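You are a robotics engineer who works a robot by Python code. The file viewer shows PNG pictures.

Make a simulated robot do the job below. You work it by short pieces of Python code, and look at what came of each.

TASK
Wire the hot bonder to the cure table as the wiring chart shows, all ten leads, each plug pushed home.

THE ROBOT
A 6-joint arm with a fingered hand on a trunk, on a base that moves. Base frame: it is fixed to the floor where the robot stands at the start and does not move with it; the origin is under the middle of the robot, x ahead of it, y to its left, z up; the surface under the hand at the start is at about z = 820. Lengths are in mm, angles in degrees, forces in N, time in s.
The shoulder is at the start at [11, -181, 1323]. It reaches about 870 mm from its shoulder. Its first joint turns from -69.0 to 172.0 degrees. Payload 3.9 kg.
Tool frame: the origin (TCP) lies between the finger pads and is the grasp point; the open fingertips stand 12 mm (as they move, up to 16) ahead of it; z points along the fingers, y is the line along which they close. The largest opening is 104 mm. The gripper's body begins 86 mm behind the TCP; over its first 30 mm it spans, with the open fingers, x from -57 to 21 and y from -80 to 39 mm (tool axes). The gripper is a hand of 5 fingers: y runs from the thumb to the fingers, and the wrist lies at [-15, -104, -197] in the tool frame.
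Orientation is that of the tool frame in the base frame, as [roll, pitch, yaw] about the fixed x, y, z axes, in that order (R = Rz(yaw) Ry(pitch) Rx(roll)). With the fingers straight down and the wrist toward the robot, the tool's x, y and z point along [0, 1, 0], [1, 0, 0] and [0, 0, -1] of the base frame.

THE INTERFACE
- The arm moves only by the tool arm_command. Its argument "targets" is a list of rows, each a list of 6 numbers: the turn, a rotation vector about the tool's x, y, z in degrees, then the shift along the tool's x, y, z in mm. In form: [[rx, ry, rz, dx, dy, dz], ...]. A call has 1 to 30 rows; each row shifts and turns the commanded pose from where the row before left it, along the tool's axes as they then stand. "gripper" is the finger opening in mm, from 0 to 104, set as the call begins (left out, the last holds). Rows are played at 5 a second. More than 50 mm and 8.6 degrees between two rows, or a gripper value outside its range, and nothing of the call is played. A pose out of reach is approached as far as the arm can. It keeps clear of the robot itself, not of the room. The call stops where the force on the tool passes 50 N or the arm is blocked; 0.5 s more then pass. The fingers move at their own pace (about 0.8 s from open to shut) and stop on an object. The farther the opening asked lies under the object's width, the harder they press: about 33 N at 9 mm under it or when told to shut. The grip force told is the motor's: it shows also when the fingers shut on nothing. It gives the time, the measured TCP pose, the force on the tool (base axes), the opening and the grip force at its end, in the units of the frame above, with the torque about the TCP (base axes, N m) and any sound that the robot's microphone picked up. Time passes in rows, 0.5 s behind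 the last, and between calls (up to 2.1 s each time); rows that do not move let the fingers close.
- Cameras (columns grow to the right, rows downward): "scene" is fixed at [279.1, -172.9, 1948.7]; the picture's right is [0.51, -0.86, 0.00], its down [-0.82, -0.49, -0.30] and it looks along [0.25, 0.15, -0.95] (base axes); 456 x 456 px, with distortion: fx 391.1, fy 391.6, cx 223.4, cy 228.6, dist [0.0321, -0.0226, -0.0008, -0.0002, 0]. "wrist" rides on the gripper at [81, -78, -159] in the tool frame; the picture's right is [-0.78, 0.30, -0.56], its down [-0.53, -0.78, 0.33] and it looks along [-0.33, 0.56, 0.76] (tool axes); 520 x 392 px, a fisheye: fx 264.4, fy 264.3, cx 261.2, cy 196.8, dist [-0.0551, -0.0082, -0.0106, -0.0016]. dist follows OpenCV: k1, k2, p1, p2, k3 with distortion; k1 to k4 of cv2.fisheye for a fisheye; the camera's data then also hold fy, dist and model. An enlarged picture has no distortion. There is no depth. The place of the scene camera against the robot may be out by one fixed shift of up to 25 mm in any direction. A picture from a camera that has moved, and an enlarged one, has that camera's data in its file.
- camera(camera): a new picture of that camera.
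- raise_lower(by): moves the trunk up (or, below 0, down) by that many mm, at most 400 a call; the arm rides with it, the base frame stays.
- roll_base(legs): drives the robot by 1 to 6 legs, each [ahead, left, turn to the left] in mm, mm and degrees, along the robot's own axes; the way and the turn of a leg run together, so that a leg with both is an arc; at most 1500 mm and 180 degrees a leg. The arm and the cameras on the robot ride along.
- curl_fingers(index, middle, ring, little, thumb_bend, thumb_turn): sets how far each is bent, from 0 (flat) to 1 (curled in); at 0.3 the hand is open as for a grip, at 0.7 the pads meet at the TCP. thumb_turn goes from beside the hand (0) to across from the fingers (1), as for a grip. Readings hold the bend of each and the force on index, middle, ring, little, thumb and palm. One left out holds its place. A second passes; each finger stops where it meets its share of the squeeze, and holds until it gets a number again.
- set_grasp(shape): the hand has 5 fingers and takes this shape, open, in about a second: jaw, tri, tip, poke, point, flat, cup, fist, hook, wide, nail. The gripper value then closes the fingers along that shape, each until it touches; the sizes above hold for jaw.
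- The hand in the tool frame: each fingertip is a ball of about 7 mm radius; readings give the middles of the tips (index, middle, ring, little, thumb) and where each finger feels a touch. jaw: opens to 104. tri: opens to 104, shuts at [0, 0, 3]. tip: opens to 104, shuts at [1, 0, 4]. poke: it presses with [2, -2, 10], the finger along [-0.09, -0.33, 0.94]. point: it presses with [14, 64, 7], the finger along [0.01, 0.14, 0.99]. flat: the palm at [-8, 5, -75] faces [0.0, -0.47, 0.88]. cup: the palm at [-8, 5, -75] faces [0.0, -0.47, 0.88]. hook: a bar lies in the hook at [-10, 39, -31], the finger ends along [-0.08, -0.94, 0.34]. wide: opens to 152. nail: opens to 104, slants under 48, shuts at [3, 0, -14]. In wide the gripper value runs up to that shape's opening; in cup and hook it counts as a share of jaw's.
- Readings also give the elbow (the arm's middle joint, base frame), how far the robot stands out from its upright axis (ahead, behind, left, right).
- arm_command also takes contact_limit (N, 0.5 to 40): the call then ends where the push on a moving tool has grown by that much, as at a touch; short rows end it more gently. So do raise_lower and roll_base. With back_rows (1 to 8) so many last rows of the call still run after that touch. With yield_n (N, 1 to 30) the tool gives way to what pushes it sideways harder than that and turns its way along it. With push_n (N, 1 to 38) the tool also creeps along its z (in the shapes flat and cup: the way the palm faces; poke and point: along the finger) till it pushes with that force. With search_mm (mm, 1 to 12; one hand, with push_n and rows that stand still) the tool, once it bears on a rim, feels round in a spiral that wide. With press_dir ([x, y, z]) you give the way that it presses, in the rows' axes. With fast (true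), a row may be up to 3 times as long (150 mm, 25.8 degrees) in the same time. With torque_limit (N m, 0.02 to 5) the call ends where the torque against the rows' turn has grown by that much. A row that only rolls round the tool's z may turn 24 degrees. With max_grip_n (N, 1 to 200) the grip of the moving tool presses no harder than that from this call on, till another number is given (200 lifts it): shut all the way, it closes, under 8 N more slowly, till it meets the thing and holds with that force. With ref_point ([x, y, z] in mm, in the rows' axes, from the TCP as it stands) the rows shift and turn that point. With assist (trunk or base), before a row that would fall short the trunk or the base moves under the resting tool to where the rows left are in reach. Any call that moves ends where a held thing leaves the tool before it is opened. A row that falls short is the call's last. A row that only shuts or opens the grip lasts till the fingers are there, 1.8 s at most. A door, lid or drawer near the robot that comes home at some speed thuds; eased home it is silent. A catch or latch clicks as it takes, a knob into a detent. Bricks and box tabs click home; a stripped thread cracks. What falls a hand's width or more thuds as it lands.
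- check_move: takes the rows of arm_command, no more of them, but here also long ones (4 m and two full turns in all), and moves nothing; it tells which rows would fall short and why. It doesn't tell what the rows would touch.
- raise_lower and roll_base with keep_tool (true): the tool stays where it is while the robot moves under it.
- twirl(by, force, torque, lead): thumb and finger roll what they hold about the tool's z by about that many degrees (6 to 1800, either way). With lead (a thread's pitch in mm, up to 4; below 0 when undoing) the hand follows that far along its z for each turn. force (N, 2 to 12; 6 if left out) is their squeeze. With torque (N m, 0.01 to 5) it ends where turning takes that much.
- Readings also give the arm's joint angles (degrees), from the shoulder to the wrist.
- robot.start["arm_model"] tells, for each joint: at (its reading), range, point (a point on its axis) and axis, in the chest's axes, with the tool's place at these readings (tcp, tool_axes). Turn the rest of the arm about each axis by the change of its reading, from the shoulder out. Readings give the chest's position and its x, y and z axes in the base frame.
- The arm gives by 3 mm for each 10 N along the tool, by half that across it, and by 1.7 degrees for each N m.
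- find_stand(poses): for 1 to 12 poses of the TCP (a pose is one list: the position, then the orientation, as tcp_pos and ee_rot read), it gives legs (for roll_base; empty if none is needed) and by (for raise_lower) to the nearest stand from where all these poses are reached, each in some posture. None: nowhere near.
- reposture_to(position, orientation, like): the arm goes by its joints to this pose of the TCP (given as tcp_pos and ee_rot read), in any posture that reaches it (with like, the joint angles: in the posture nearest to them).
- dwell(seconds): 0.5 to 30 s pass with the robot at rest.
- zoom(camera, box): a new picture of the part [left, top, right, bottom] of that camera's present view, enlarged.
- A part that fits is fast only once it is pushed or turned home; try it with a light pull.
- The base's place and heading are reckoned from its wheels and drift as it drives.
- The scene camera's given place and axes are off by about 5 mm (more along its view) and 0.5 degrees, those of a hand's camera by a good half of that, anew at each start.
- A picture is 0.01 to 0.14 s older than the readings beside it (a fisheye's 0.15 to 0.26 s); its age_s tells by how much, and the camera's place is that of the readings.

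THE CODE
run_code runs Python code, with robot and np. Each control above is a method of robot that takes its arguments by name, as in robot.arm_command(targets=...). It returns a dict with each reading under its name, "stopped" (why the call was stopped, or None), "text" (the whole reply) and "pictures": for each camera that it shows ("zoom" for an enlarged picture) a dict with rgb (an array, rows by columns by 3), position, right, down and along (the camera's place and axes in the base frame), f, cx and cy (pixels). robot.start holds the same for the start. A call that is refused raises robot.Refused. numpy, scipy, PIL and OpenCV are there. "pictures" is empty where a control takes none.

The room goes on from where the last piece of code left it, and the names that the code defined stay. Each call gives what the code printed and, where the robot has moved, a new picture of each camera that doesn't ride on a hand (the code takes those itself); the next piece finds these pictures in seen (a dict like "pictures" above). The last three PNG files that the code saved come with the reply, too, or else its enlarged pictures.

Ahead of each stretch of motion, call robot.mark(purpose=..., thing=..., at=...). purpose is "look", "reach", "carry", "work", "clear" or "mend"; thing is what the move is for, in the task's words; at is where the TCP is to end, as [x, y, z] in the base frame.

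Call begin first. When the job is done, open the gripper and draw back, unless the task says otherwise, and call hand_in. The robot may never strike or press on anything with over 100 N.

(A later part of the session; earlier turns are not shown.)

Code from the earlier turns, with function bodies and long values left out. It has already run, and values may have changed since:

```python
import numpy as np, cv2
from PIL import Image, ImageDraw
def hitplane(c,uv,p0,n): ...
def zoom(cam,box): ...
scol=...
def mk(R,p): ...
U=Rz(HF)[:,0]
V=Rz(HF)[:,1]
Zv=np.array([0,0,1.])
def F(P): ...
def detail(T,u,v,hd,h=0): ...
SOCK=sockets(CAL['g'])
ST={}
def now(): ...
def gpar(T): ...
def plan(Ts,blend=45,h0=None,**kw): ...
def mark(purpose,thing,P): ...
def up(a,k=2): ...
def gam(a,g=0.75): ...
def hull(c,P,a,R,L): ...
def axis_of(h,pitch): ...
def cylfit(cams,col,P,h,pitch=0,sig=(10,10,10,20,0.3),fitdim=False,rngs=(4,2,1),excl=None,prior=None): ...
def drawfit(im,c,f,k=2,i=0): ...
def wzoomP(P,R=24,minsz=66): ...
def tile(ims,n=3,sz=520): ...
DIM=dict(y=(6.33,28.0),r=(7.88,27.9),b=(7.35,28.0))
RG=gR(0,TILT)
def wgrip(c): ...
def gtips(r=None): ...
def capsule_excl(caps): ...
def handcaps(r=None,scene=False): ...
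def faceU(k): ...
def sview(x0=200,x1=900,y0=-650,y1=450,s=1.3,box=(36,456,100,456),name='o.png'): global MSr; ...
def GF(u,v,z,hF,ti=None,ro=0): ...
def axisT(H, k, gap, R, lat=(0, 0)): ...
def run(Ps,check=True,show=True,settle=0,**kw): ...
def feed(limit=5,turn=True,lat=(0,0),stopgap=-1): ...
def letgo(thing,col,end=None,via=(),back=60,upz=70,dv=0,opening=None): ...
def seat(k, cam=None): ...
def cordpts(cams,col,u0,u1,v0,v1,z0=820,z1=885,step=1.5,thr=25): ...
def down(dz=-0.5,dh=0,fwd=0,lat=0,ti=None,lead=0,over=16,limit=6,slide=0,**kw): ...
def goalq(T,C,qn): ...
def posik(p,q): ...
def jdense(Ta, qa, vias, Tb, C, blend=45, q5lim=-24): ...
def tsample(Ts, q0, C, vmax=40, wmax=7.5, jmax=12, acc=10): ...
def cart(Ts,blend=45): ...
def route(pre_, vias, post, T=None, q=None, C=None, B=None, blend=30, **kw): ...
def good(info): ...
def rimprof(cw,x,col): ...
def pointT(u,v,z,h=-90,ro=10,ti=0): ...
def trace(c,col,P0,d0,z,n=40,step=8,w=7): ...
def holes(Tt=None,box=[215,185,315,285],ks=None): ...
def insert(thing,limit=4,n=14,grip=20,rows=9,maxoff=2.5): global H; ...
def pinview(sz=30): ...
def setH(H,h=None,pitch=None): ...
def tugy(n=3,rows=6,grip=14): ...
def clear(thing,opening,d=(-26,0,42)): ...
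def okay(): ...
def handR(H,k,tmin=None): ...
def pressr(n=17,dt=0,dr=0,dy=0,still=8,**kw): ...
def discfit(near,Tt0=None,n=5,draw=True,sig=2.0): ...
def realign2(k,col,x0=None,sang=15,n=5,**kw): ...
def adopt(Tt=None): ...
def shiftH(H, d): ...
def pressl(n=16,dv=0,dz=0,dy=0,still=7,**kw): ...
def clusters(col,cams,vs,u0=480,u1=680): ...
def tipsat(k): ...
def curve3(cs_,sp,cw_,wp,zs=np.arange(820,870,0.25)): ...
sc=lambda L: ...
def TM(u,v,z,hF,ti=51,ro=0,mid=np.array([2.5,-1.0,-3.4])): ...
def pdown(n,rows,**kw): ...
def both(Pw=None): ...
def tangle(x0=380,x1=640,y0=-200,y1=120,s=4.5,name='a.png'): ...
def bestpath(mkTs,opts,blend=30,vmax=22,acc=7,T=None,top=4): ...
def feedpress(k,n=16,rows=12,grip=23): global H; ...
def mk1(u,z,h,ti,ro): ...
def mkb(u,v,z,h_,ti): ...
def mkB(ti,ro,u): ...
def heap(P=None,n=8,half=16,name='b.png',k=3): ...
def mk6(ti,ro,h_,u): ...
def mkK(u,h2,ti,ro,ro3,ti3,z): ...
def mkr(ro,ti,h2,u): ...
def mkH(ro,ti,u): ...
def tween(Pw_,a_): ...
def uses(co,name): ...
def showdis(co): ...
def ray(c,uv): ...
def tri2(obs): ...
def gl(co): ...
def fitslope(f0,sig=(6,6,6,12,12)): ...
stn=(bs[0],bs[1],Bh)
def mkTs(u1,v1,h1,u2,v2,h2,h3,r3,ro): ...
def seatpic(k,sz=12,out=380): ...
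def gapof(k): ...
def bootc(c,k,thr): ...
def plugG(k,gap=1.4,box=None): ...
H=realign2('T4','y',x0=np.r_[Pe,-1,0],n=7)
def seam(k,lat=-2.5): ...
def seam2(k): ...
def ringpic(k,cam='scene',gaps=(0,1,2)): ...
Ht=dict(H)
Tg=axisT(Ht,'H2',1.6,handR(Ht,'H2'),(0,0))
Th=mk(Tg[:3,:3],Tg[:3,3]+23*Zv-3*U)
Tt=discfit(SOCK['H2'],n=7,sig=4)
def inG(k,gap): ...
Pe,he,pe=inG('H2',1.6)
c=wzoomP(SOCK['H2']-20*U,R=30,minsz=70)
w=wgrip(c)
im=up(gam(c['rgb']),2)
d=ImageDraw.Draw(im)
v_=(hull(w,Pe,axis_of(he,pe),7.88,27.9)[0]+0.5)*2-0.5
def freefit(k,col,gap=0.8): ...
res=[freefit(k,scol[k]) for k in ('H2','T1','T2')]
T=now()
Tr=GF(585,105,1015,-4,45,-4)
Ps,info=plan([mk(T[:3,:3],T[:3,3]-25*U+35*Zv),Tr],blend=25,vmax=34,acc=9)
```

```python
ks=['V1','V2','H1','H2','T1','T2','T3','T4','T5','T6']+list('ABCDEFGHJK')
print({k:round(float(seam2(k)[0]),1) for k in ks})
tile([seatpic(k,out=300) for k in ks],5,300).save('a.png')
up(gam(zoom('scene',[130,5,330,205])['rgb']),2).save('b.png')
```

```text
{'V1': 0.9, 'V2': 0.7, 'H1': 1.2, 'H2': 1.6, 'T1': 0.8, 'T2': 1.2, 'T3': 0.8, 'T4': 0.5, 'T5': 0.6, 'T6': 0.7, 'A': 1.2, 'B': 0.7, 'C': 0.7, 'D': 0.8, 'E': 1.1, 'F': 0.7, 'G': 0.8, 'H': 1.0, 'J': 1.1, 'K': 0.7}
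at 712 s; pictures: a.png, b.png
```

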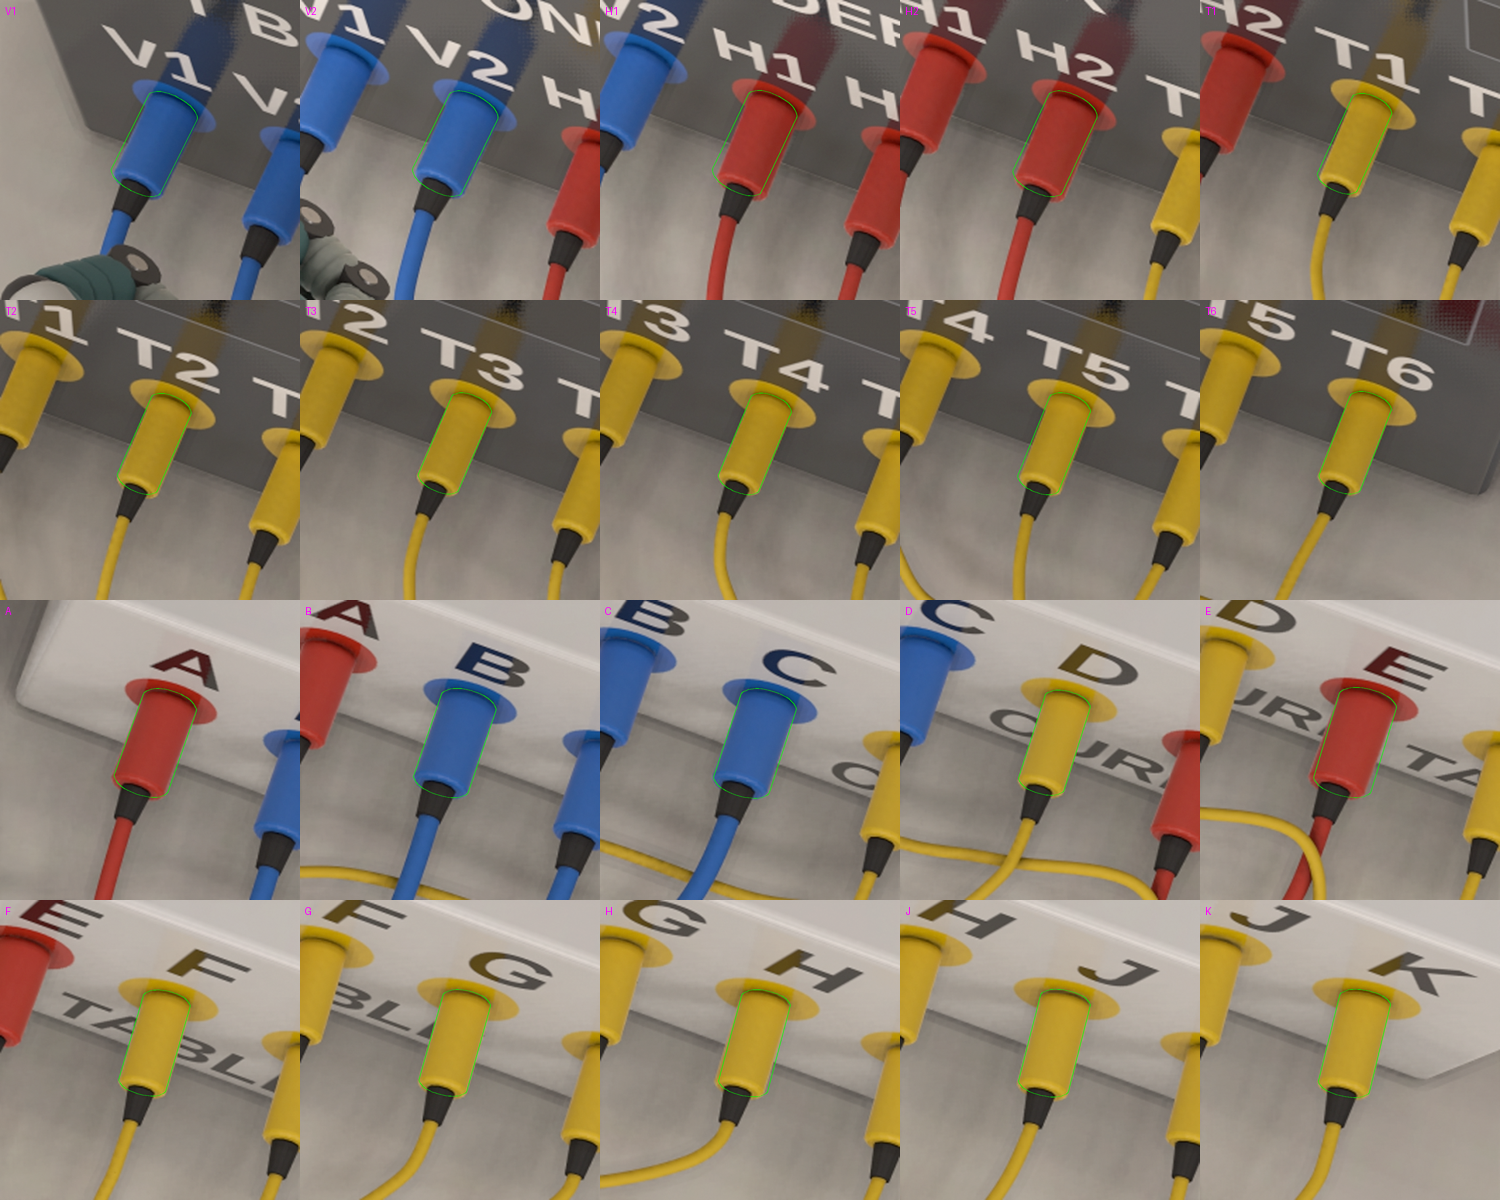

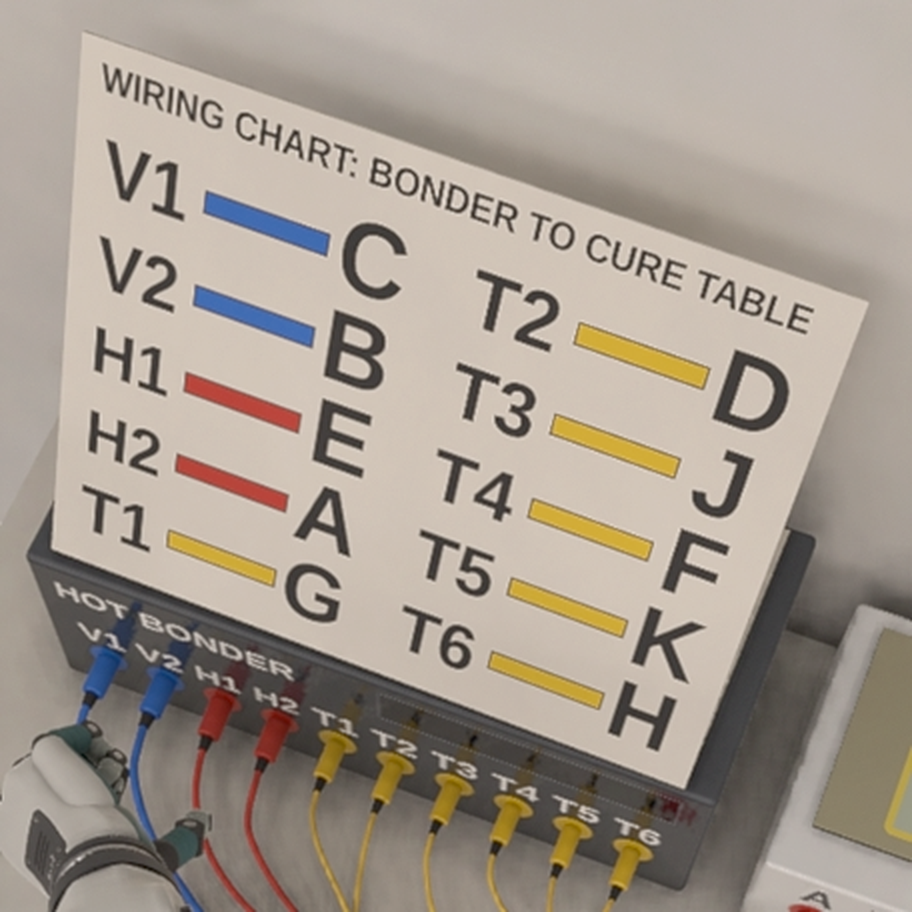

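Request:
hand_in()

```text
Handed in.
```

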